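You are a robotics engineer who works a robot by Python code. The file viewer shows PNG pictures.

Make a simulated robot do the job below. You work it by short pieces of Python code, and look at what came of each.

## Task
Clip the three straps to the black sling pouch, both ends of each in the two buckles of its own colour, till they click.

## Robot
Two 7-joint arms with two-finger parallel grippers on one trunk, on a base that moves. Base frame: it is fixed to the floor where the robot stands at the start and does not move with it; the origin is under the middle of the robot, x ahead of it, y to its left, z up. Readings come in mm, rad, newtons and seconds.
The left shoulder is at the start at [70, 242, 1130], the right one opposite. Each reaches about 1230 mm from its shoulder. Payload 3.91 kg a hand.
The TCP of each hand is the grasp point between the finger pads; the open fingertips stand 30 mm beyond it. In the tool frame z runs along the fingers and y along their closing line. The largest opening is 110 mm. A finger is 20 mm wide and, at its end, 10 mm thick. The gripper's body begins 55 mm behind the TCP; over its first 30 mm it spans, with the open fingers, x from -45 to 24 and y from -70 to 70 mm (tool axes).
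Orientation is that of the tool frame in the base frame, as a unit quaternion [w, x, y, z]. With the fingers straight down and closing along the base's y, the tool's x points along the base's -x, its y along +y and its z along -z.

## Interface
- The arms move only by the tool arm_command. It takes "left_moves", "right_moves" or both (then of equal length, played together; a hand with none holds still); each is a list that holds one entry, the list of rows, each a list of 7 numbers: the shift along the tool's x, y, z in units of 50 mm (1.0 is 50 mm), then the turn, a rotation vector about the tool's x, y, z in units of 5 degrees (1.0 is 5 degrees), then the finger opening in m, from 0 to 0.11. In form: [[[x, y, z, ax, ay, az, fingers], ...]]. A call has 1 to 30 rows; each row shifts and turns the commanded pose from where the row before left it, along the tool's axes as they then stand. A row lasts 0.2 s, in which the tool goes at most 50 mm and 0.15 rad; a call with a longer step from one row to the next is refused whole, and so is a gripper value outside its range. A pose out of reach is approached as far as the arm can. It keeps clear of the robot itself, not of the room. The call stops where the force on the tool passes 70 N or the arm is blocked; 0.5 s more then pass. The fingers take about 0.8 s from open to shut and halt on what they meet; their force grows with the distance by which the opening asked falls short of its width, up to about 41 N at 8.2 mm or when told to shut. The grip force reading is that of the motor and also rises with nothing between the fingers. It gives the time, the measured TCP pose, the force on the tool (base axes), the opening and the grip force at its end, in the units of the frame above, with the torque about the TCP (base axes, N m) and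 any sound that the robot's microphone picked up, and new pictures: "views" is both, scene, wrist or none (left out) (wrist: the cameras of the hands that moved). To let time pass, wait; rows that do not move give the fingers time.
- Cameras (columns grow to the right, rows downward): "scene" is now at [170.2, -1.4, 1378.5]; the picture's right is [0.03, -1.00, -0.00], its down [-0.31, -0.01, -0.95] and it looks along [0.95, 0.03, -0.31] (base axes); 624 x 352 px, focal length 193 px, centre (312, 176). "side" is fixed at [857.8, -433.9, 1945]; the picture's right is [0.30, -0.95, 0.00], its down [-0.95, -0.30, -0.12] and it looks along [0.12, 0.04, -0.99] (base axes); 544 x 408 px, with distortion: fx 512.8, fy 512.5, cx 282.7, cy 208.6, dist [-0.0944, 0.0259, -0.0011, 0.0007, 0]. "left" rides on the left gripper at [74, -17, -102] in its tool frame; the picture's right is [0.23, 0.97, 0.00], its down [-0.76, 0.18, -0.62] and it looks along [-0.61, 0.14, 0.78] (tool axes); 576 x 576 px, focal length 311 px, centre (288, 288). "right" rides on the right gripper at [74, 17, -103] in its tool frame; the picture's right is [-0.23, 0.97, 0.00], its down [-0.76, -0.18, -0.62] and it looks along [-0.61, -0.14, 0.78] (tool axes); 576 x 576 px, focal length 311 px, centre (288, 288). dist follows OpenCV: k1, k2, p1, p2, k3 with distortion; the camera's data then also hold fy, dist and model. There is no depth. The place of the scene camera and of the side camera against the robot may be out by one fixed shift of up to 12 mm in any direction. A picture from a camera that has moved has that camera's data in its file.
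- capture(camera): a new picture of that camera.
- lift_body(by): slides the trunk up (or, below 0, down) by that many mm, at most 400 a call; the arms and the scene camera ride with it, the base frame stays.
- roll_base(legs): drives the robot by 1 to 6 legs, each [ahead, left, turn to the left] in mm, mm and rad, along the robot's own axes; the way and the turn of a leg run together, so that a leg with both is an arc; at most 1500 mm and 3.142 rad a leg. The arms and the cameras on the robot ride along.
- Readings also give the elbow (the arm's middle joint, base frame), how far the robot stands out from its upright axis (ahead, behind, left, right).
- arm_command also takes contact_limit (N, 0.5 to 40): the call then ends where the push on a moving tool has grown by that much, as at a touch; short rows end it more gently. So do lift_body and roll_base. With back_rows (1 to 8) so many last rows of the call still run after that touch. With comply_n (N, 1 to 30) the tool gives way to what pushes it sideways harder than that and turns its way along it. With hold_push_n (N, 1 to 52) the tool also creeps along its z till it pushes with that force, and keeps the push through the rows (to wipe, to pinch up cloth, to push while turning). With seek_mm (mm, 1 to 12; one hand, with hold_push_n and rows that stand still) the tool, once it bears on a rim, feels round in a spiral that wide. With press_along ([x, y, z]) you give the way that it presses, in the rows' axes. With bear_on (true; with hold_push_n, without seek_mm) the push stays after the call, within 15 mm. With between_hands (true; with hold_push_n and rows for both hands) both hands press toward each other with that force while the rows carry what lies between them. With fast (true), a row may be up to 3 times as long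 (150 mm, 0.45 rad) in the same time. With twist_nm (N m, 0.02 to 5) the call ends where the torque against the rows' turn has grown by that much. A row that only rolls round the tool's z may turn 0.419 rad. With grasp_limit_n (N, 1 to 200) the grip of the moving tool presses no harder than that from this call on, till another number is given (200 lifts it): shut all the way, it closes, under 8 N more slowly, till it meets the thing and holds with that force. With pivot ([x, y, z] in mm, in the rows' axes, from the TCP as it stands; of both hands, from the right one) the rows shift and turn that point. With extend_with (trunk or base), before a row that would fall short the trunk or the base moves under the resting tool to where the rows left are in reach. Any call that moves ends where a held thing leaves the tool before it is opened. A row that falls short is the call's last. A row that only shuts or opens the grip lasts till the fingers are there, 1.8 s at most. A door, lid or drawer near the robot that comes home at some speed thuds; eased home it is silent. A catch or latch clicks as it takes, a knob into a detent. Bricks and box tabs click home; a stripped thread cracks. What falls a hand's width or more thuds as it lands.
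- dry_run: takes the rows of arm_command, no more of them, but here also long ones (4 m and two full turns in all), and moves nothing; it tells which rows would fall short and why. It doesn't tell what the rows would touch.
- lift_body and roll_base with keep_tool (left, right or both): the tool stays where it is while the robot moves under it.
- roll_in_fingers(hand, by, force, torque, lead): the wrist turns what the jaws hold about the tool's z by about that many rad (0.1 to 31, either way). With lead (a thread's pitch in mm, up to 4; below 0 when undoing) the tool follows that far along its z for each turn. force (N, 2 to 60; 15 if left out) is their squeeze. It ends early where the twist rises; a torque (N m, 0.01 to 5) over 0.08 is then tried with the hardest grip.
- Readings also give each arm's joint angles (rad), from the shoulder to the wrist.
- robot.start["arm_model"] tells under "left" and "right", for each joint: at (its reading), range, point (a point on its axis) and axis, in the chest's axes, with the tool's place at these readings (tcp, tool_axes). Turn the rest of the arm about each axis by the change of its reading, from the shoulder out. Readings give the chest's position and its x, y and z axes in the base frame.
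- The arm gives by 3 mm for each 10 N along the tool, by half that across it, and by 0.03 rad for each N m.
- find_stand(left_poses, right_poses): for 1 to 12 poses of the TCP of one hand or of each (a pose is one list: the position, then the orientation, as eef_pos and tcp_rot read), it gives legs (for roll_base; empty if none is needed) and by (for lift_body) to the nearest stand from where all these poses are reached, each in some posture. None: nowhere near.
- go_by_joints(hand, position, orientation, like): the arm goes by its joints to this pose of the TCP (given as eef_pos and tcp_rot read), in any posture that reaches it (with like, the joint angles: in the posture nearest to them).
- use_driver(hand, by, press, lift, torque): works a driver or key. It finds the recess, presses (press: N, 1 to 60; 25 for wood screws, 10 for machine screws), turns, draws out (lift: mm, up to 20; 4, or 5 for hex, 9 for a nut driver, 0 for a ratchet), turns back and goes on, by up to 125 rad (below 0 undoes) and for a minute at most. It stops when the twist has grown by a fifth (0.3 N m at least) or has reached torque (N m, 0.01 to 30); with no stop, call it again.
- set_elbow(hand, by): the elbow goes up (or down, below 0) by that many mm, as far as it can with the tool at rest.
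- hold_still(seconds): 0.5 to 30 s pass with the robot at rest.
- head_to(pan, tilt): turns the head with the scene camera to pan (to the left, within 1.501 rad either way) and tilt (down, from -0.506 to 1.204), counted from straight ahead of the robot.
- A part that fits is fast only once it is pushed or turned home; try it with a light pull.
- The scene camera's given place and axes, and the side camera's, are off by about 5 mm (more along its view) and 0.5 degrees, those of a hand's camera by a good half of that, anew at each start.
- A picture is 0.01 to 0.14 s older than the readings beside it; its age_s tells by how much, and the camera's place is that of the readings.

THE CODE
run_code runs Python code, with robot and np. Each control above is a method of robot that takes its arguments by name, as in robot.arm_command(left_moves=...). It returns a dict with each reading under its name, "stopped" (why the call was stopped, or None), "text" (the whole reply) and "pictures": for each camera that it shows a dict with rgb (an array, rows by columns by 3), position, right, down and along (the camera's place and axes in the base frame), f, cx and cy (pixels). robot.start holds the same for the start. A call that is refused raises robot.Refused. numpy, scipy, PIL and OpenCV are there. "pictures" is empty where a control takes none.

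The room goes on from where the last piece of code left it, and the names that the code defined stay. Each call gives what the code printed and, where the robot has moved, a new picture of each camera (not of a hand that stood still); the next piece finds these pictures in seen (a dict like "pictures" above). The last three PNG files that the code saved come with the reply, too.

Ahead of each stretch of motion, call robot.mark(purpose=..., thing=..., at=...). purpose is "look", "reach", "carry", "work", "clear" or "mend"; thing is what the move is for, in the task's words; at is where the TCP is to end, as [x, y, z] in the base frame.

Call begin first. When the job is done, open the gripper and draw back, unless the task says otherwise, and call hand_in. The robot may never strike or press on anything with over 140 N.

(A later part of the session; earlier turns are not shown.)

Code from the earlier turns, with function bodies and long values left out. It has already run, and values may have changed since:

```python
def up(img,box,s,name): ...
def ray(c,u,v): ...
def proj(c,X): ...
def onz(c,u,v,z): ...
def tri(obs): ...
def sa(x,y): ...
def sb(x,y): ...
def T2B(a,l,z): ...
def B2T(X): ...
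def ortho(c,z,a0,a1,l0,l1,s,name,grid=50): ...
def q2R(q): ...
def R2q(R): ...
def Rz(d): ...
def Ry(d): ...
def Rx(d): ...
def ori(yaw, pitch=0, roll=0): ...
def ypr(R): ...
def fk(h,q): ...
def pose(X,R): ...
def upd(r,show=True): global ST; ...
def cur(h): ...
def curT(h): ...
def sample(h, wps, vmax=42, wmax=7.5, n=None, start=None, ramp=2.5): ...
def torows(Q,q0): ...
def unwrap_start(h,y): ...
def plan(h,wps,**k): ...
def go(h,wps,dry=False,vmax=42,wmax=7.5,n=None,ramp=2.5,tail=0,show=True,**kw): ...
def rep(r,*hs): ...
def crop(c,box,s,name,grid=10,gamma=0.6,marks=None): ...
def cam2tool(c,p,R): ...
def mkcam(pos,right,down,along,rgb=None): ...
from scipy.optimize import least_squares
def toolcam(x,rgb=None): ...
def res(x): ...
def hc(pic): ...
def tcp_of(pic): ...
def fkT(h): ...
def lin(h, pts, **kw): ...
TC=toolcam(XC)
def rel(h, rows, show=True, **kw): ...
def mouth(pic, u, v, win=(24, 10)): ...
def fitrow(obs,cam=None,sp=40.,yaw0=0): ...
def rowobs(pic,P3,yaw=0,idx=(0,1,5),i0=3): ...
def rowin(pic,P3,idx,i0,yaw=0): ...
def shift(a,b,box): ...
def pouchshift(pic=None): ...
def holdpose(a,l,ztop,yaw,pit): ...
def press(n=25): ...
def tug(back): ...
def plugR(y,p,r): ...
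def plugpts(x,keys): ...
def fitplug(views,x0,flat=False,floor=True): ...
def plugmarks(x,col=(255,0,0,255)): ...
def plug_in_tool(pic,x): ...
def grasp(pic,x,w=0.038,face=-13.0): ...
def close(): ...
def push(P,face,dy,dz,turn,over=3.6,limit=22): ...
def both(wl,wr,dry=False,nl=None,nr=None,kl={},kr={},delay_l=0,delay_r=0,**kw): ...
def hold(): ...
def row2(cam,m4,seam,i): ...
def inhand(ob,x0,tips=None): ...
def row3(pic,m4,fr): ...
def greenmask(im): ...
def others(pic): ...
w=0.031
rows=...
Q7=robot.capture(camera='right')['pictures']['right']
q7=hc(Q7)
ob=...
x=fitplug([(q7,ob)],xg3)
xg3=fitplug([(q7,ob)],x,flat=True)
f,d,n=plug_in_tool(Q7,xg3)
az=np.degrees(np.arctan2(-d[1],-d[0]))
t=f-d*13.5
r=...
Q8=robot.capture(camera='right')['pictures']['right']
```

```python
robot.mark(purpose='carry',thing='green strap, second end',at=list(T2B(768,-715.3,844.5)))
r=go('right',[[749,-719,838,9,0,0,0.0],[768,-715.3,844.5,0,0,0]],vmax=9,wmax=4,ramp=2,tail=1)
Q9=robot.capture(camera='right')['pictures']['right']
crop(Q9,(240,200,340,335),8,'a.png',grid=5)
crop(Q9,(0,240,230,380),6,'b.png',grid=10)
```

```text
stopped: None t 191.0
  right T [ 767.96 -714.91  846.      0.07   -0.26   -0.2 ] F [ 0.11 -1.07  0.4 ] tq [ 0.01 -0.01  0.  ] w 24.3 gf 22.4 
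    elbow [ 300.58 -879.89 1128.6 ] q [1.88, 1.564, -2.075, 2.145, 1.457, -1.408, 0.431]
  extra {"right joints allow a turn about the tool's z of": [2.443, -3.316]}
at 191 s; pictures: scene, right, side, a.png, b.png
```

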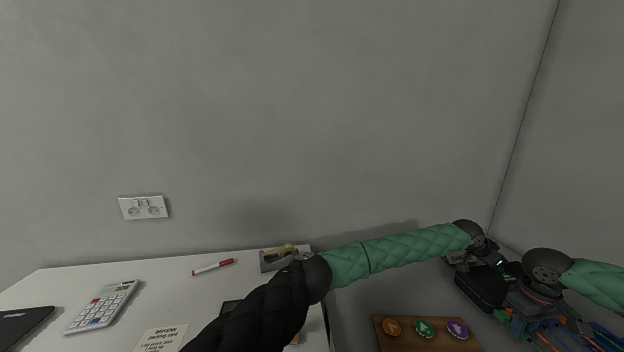

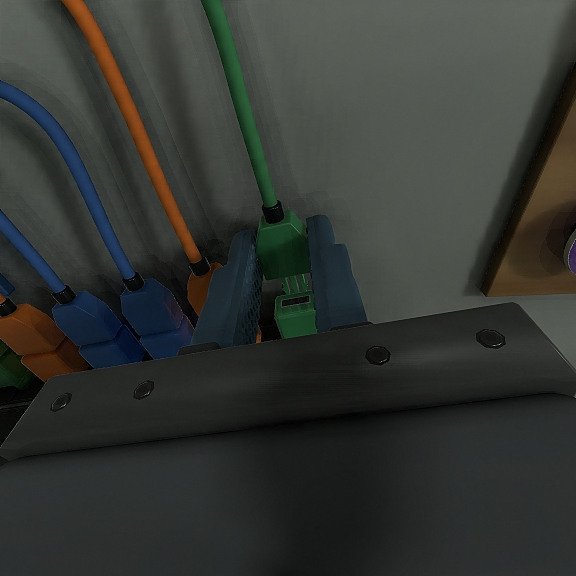

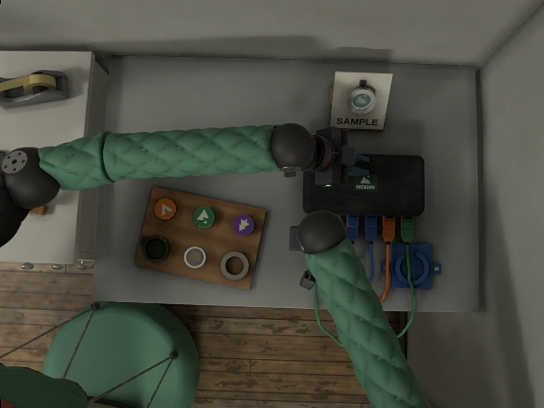

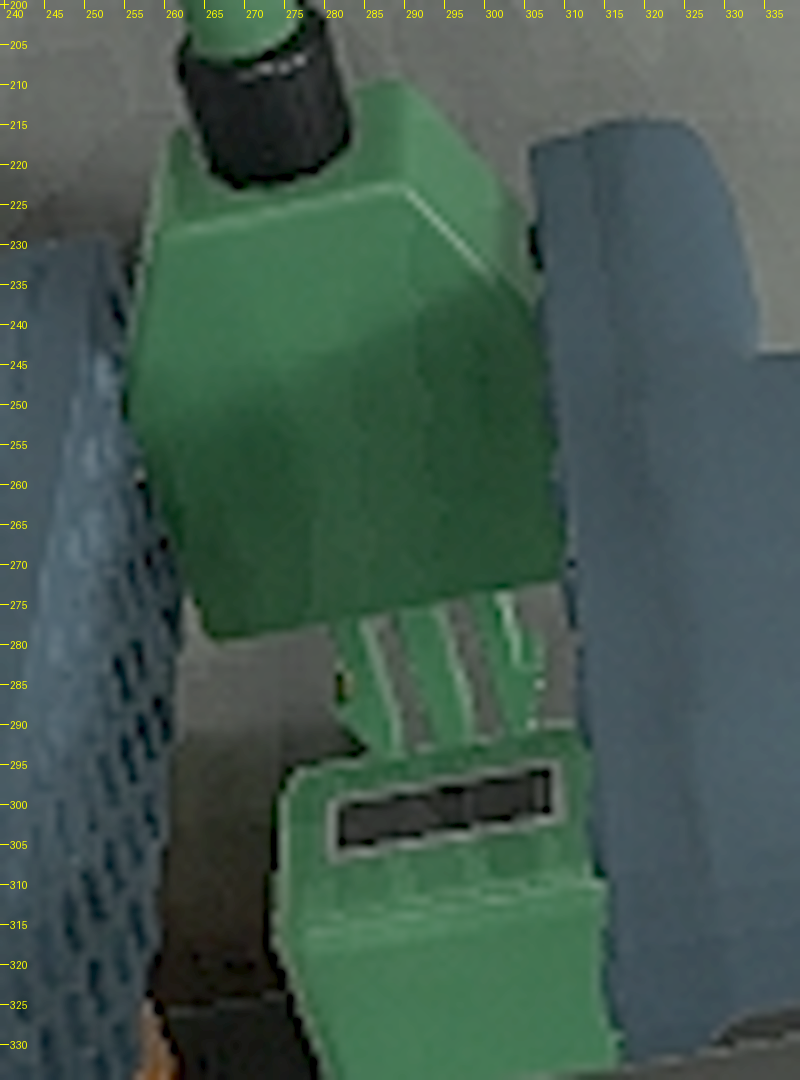

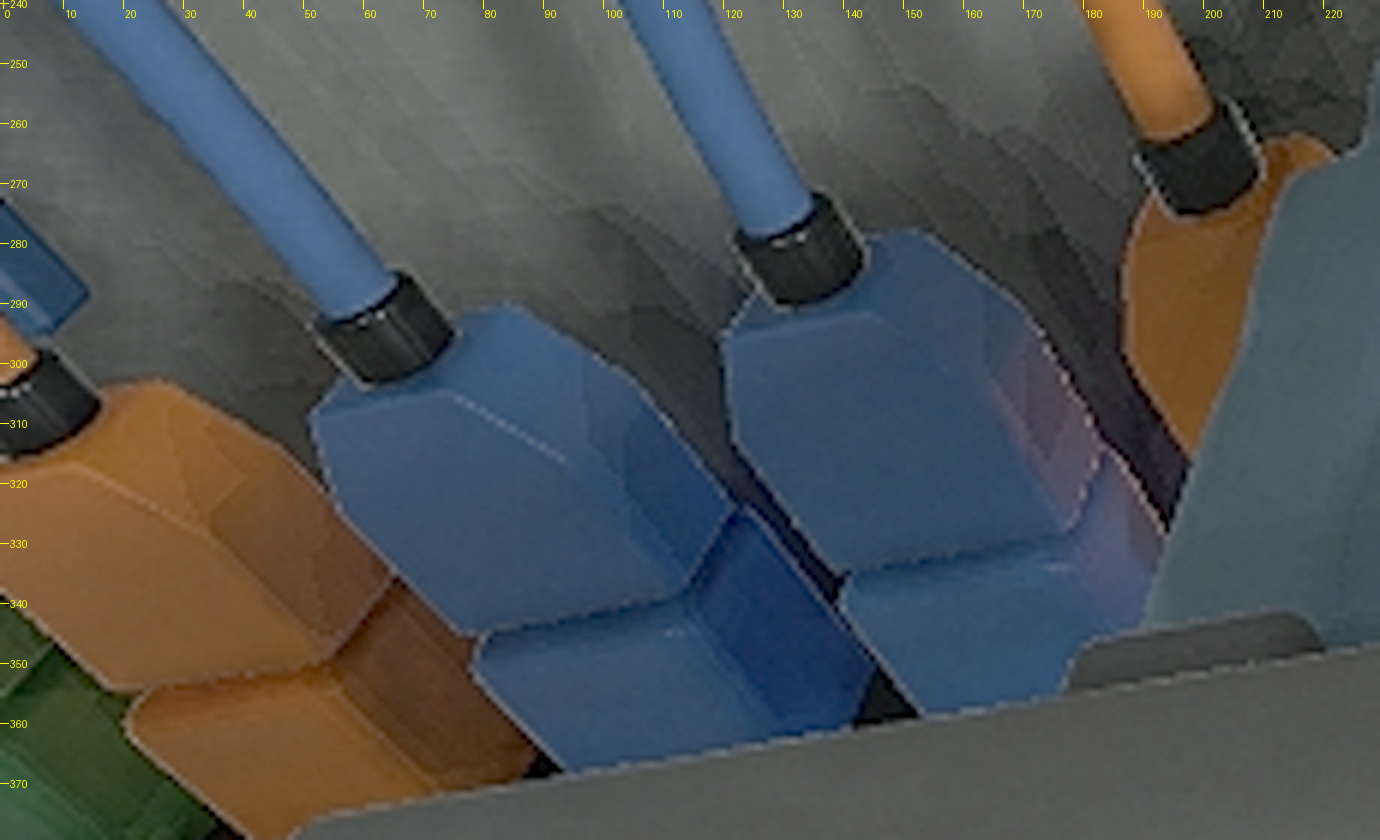

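```python
m0,A=mouth(Q9,295,300.5);print(m0,A)
def row4(cam,m,seam,k):
    def rs(y):
        P=np.array(y[:3]);u=np.array([np.sin(y[3]),-np.cos(y[3]),0]);Q=P+k*40*u+np.array([0.7,0,-6.1])
        return np.r_[proj(cam,P)-m,proj(cam,Q)-seam]
    f=least_squares(rs,[-35,0,24,0]);return np.r_[f.x[:3],np.degrees(f.x[3])]
a=row4(TC,m0,(95,342),3);b=row4(TC,m0,(36.7,351.8),4);print(a,b)
p,R=tcp_of(Q9);c=R.T@(onz(hc(Q9),*m0,820.6)-p);print(B2T(p),ypr(R),'by z',c)
P=(a[:3]+b[:3]+c)/3;print(P)
assert np.linalg.norm(m0-[295,300.5])<1 and abs(P[2]-23.6)<2.8 and abs(P[1])<3
robot.mark(purpose='work',thing='green strap, second end into the left green buckle',at=list(T2B(790,-716,844.5)))
r=push(P,-12.6,P[1]+0.2,P[2]-23.7,0.0,over=3.6,limit=20)
QA=robot.capture(camera='right')['pictures']['right'];crop(QA,(240,200,340,335),6,'a.png',grid=5)
if r.get('heard')=='snap':
    F=-B2T(r['right_force'])[0]
    r=tug((F+8)*0.29)
    QB=robot.capture(camera='right')['pictures']['right'];crop(QB,(240,200,340,335),6,'b.png',grid=5)
```

```text
[295.21 300.6 ] 157.5
[-35.35  -1.97  25.58  -0.12] [-35.61  -2.02  25.88  -0.02]
[ 767.45 -713.13  846.23] [ 0.05 -0.1  -0.2 ] by z [-35.35  -1.97  25.57]
[-35.44  -1.99  25.68]
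stopped: None t 194.3
  right T [ 789.82 -716.63  845.8    -0.06   -0.36   -0.07] F [-12.83   0.2    5.1 ] tq [ 0.01  0.1  -0.01] w 24.3 gf 22.9 
    elbow [ 328.19 -883.33 1136.2 ] q [1.864, 1.513, -2.068, 2.098, 1.477, -1.393, 0.429]
  extra {"right joints allow a turn about the tool's z of": [2.443, -3.316], 'heard': 'snap'}
left F [ 0.58 -0.89 31.6 ]
stopped: None t 195.8
  right T [ 789.62 -716.57  845.5    -0.06    0.31   -0.27] F [ 6.47 -1.73  2.9 ] tq [-0.01 -0.23  0.  ] w 24.3 gf 22.3 
    elbow [ 321.82 -882.68 1135.1 ] q [1.862, 1.524, -2.063, 2.108, 1.464, -1.386, 0.433]
  extra {"right joints allow a turn about the tool's z of": [2.443, -3.316]}
at 196 s; pictures: scene, right, side, a.png, b.png
```

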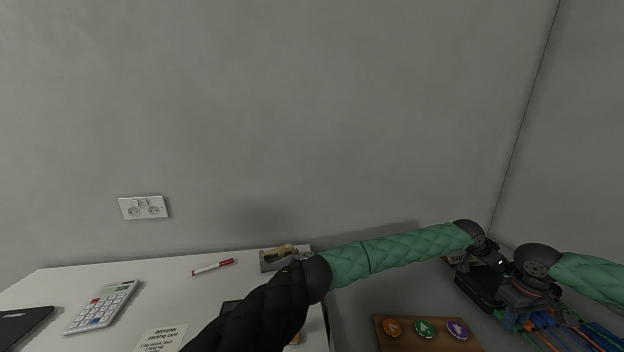

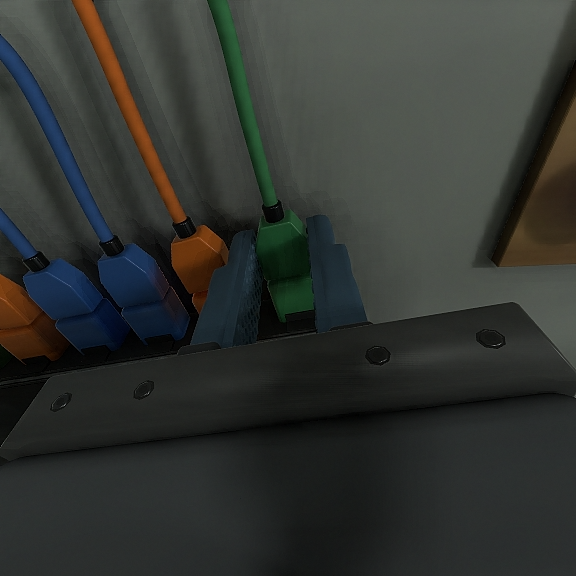

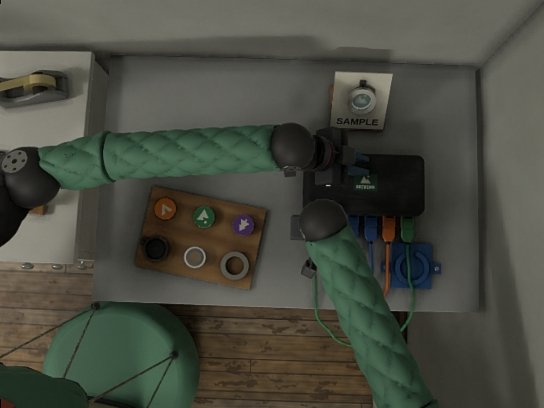

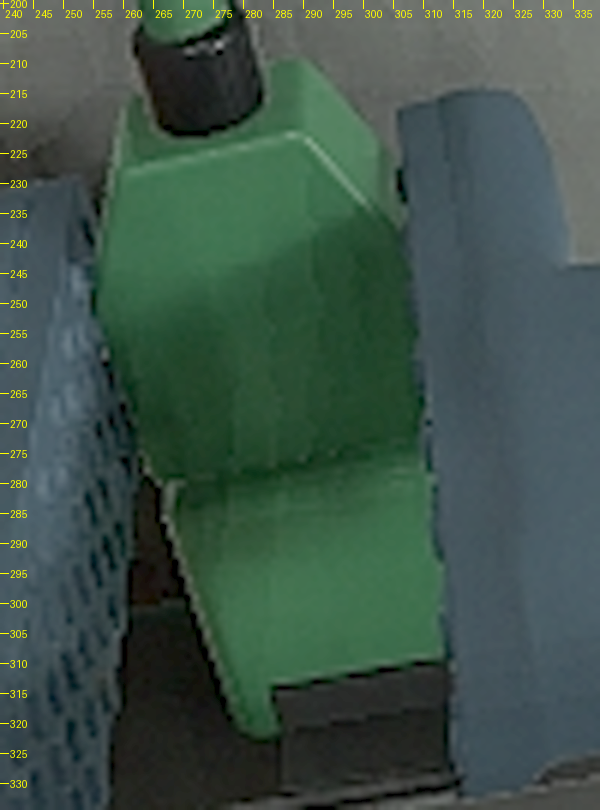

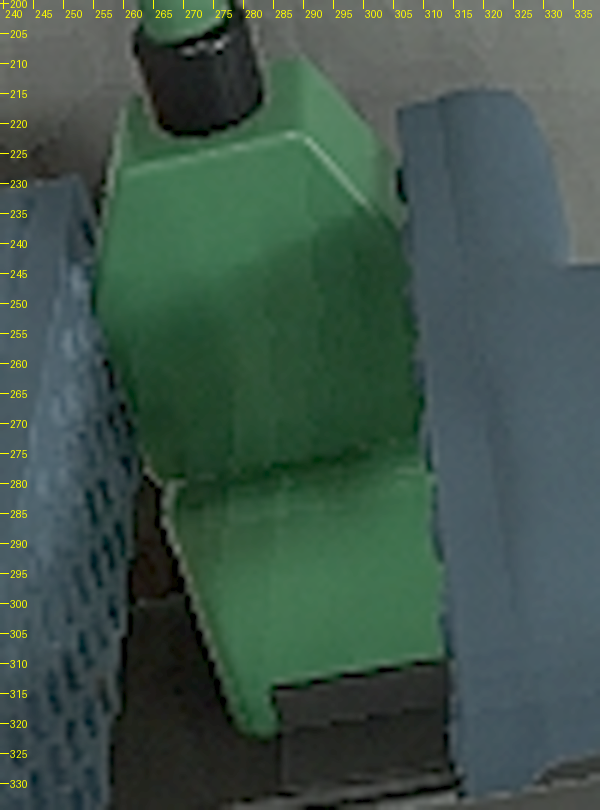

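```python
wl=[[926,-785,925,-90,45,0,0.016],[915,-680,975,-90,45,0],[880,-265,1025,-80,40,0,0.08]]
wr=[[788,-716,890,0,0,0,0.030],[770,-620,1050,0,0,0,0.10]]
try:
    print(both(wl,wr,dry=True))
except Exception as e:
    print('err',e)
```

```text
rows 17 9
every row is in reach
None
at 196 s; pictures: scene, side
```

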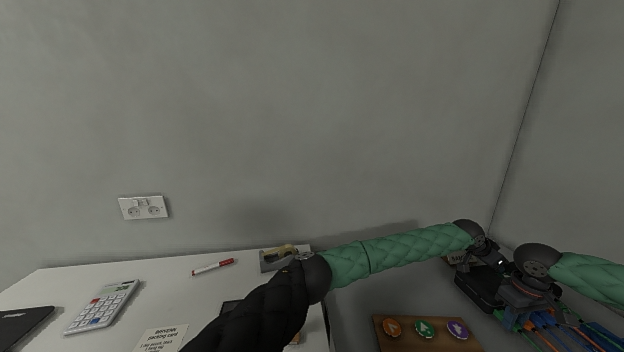

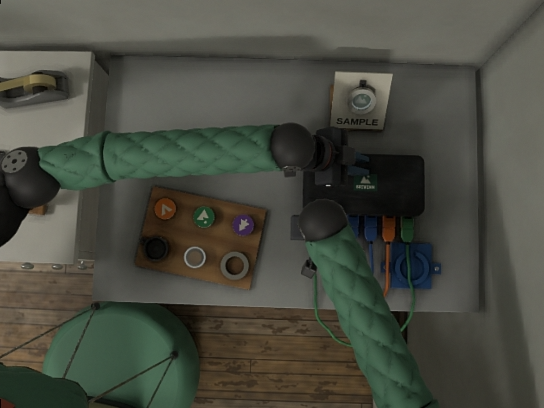

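```python
robot.mark(purpose='clear',thing='green strap and sling pouch',at=[float(v) for v in T2B(770,-620,1050)])
r=rel('right',[[-1.5,0,0,0,0,0,0.030],[0,0,0,0,0,0,0.030]],show=True)
if not r['stopped']:
    wl=[[926,-785,925,-90,45,0,0.016],[915,-680,975,-90,45,0],[880,-265,1025,-80,40,0,0.08]]
    wr=[[788,-716,890,0,0,0,0.030],[770,-620,1050,0,0,0,0.10]]
    r=both(wl,wr)
    print(r['text'])
    p=robot.capture(camera='side')['pictures']['side']
    others(p)
    crop(p,(270,140,460,370),5,'final.png')
```

```text
stopped: None t 196.7
  right T [ 787.23 -715.48  844.7    -0.06    0.08   -0.24] F [ 0.74  0.41 -0.2 ] tq [-0.04 -0.02  0.02] w 30.3 gf 0.0 
    elbow [ 321.82 -882.68 1135.1 ] q [1.861, 1.524, -2.063, 2.11, 1.466, -1.389, 0.433]
  extra {"right joints allow a turn about the tool's z of": [2.443, -3.316]}
rows 17 9
stopped: None t 201.5
  left T [ 880.99 -268.1  1028.3   -80.13   38.42    0.32] F [-0.04 -0.51  0.5 ] tq [ 0.02  0.01 -0.01] w 79.5 gf 0.2 
    elbow [ 925.3   328.47 1048.1 ] q [1.36, 0.583, -1.246, 2.255, 1.286, -1.222, 0.414]
  right T [ 772.49 -622.14 1048.4    -0.29   -0.24   -0.08] F [ 0.47 -0.55  0.3 ] tq [ 0.01 -0.    0.04] w 100.3 gf 0.1 
    elbow [ 343.84 -877.58 1173.6 ] q [2.103, 1.47, -1.885, 2.26, 1.745, -1.703, 0.635]
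  extra {"left joints allow a turn about the tool's z of": [3.491, -2.967], "right joints allow a turn about the tool's z of": [2.269, -3.491]}
t: 201.5
left_eef_pos: [920.7, -18.1, 1028.3]
left_tcp_rot: [0.28, 0.502, 0.8, -0.173]
left_force: [0.1, -0.5, 0.5]
left_ft_torque: [0.02, 0.02, -0.01]
left_grip_width: 79.5
left_gripper_force: 0.2
left_joint angles: [1.36, 0.583, -1.246, 2.255, 1.286, -1.222, 0.414]
left_elbow: [800.9, 568.0, 1048.1]
right_eef_pos: [912.7, -388.3, 1048.4]
right_tcp_rot: [-0.002, -0.135, 0.991, -0.001]
right_force: [0.6, -0.4, 0.3]
right_ft_torque: [0.01, 0.0, 0.04]
right_grip_width: 100.3
right_gripper_force: 0.1
right_joint angles: [2.103, 1.47, -1.885, 2.26, 1.745, -1.703, 0.635]
right_elbow: [569.8, -750.8, 1173.6]
left joints allow a turn about the tool's z of: [3.491, -2.967]
right joints allow a turn about the tool's z of: [2.269, -3.491]
trunk travel left (down, up): [-579.0, 361.0]
robot x, y, heading: [331.0, 3.5, 0.116]
stands out: [640.0, 270.0, 596.0, 866.0]
chest position: [340.1, -0.9, 1135.2]
chest axes: [[0.9934, 0.1144, -0.0075], [-0.1144, 0.9934, 0.0028], [0.0077, -0.0019, 1.0]]
head pan, tilt: [0.026, 0.307]
orange disc [0.4 0.4] 0.97; green disc [-0.3  0.1] 0.97; purple [ 1.9 -9. ] 0.59; black [-1.  -0.5] 0.97; white ring [ 0.1 -0.1] 0.97; grey ring [0.2 0. ] 0.97; card [-0.2 -0.5] 0.72; pouch logo [2.8 0.7] 0.99;
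at 202 s; pictures: scene, right, left, side, final.png
```

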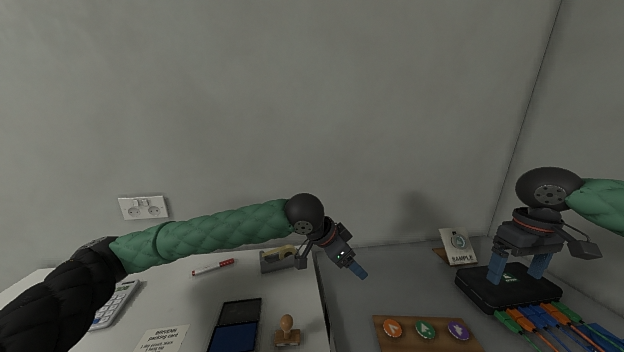

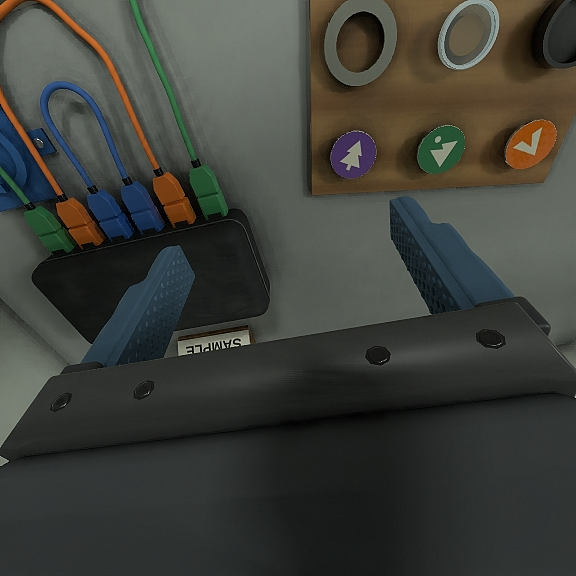

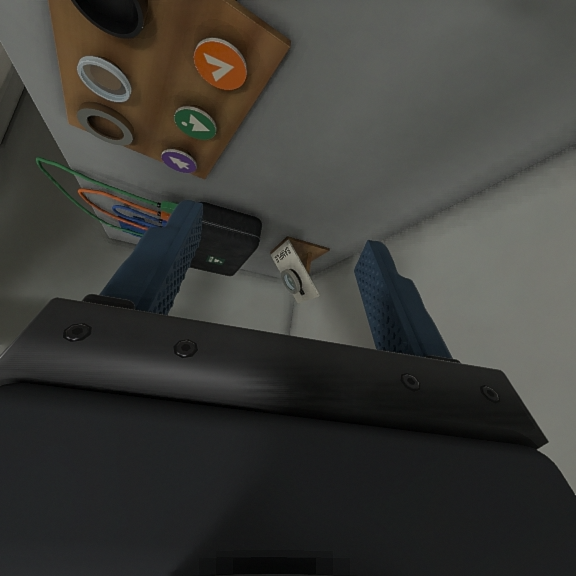

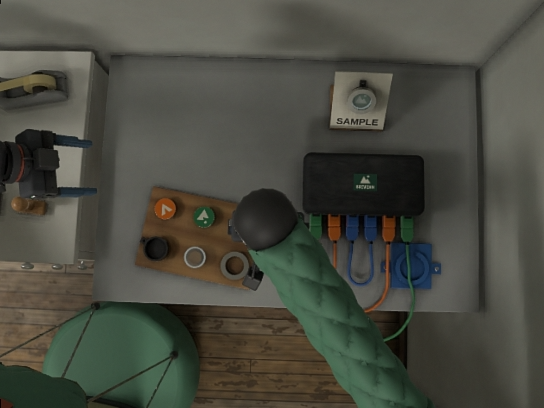

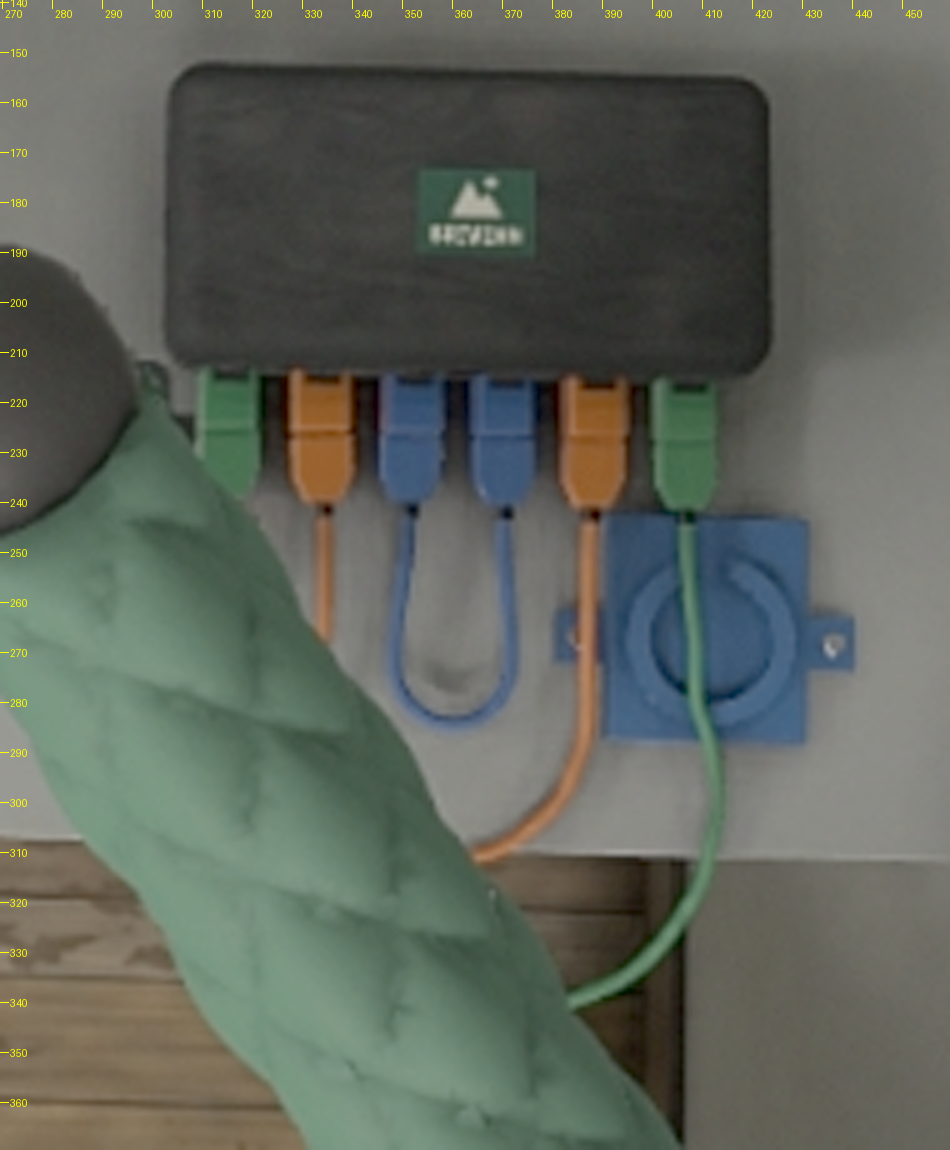

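```python
c=robot.capture(camera='right')['pictures']['right']
crop(c,(0,130,280,300),4,'seams.png',grid=0)
```

```text
at 202 s; pictures: seams.png
```

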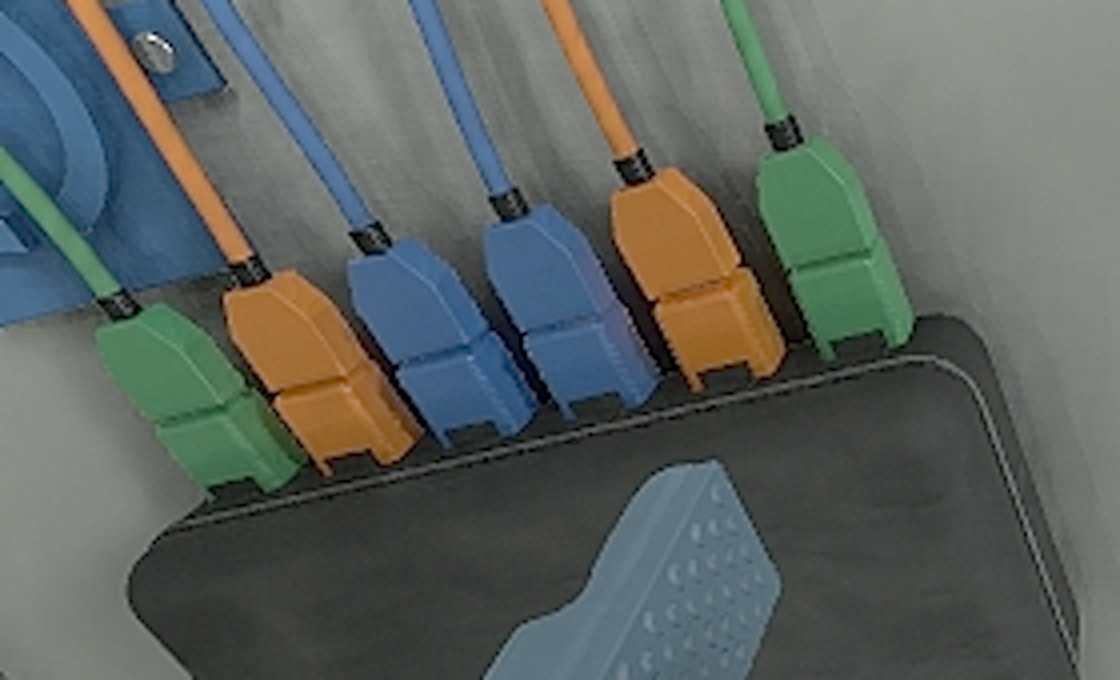

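Request:
hand_in()

```text
Handed in.
```

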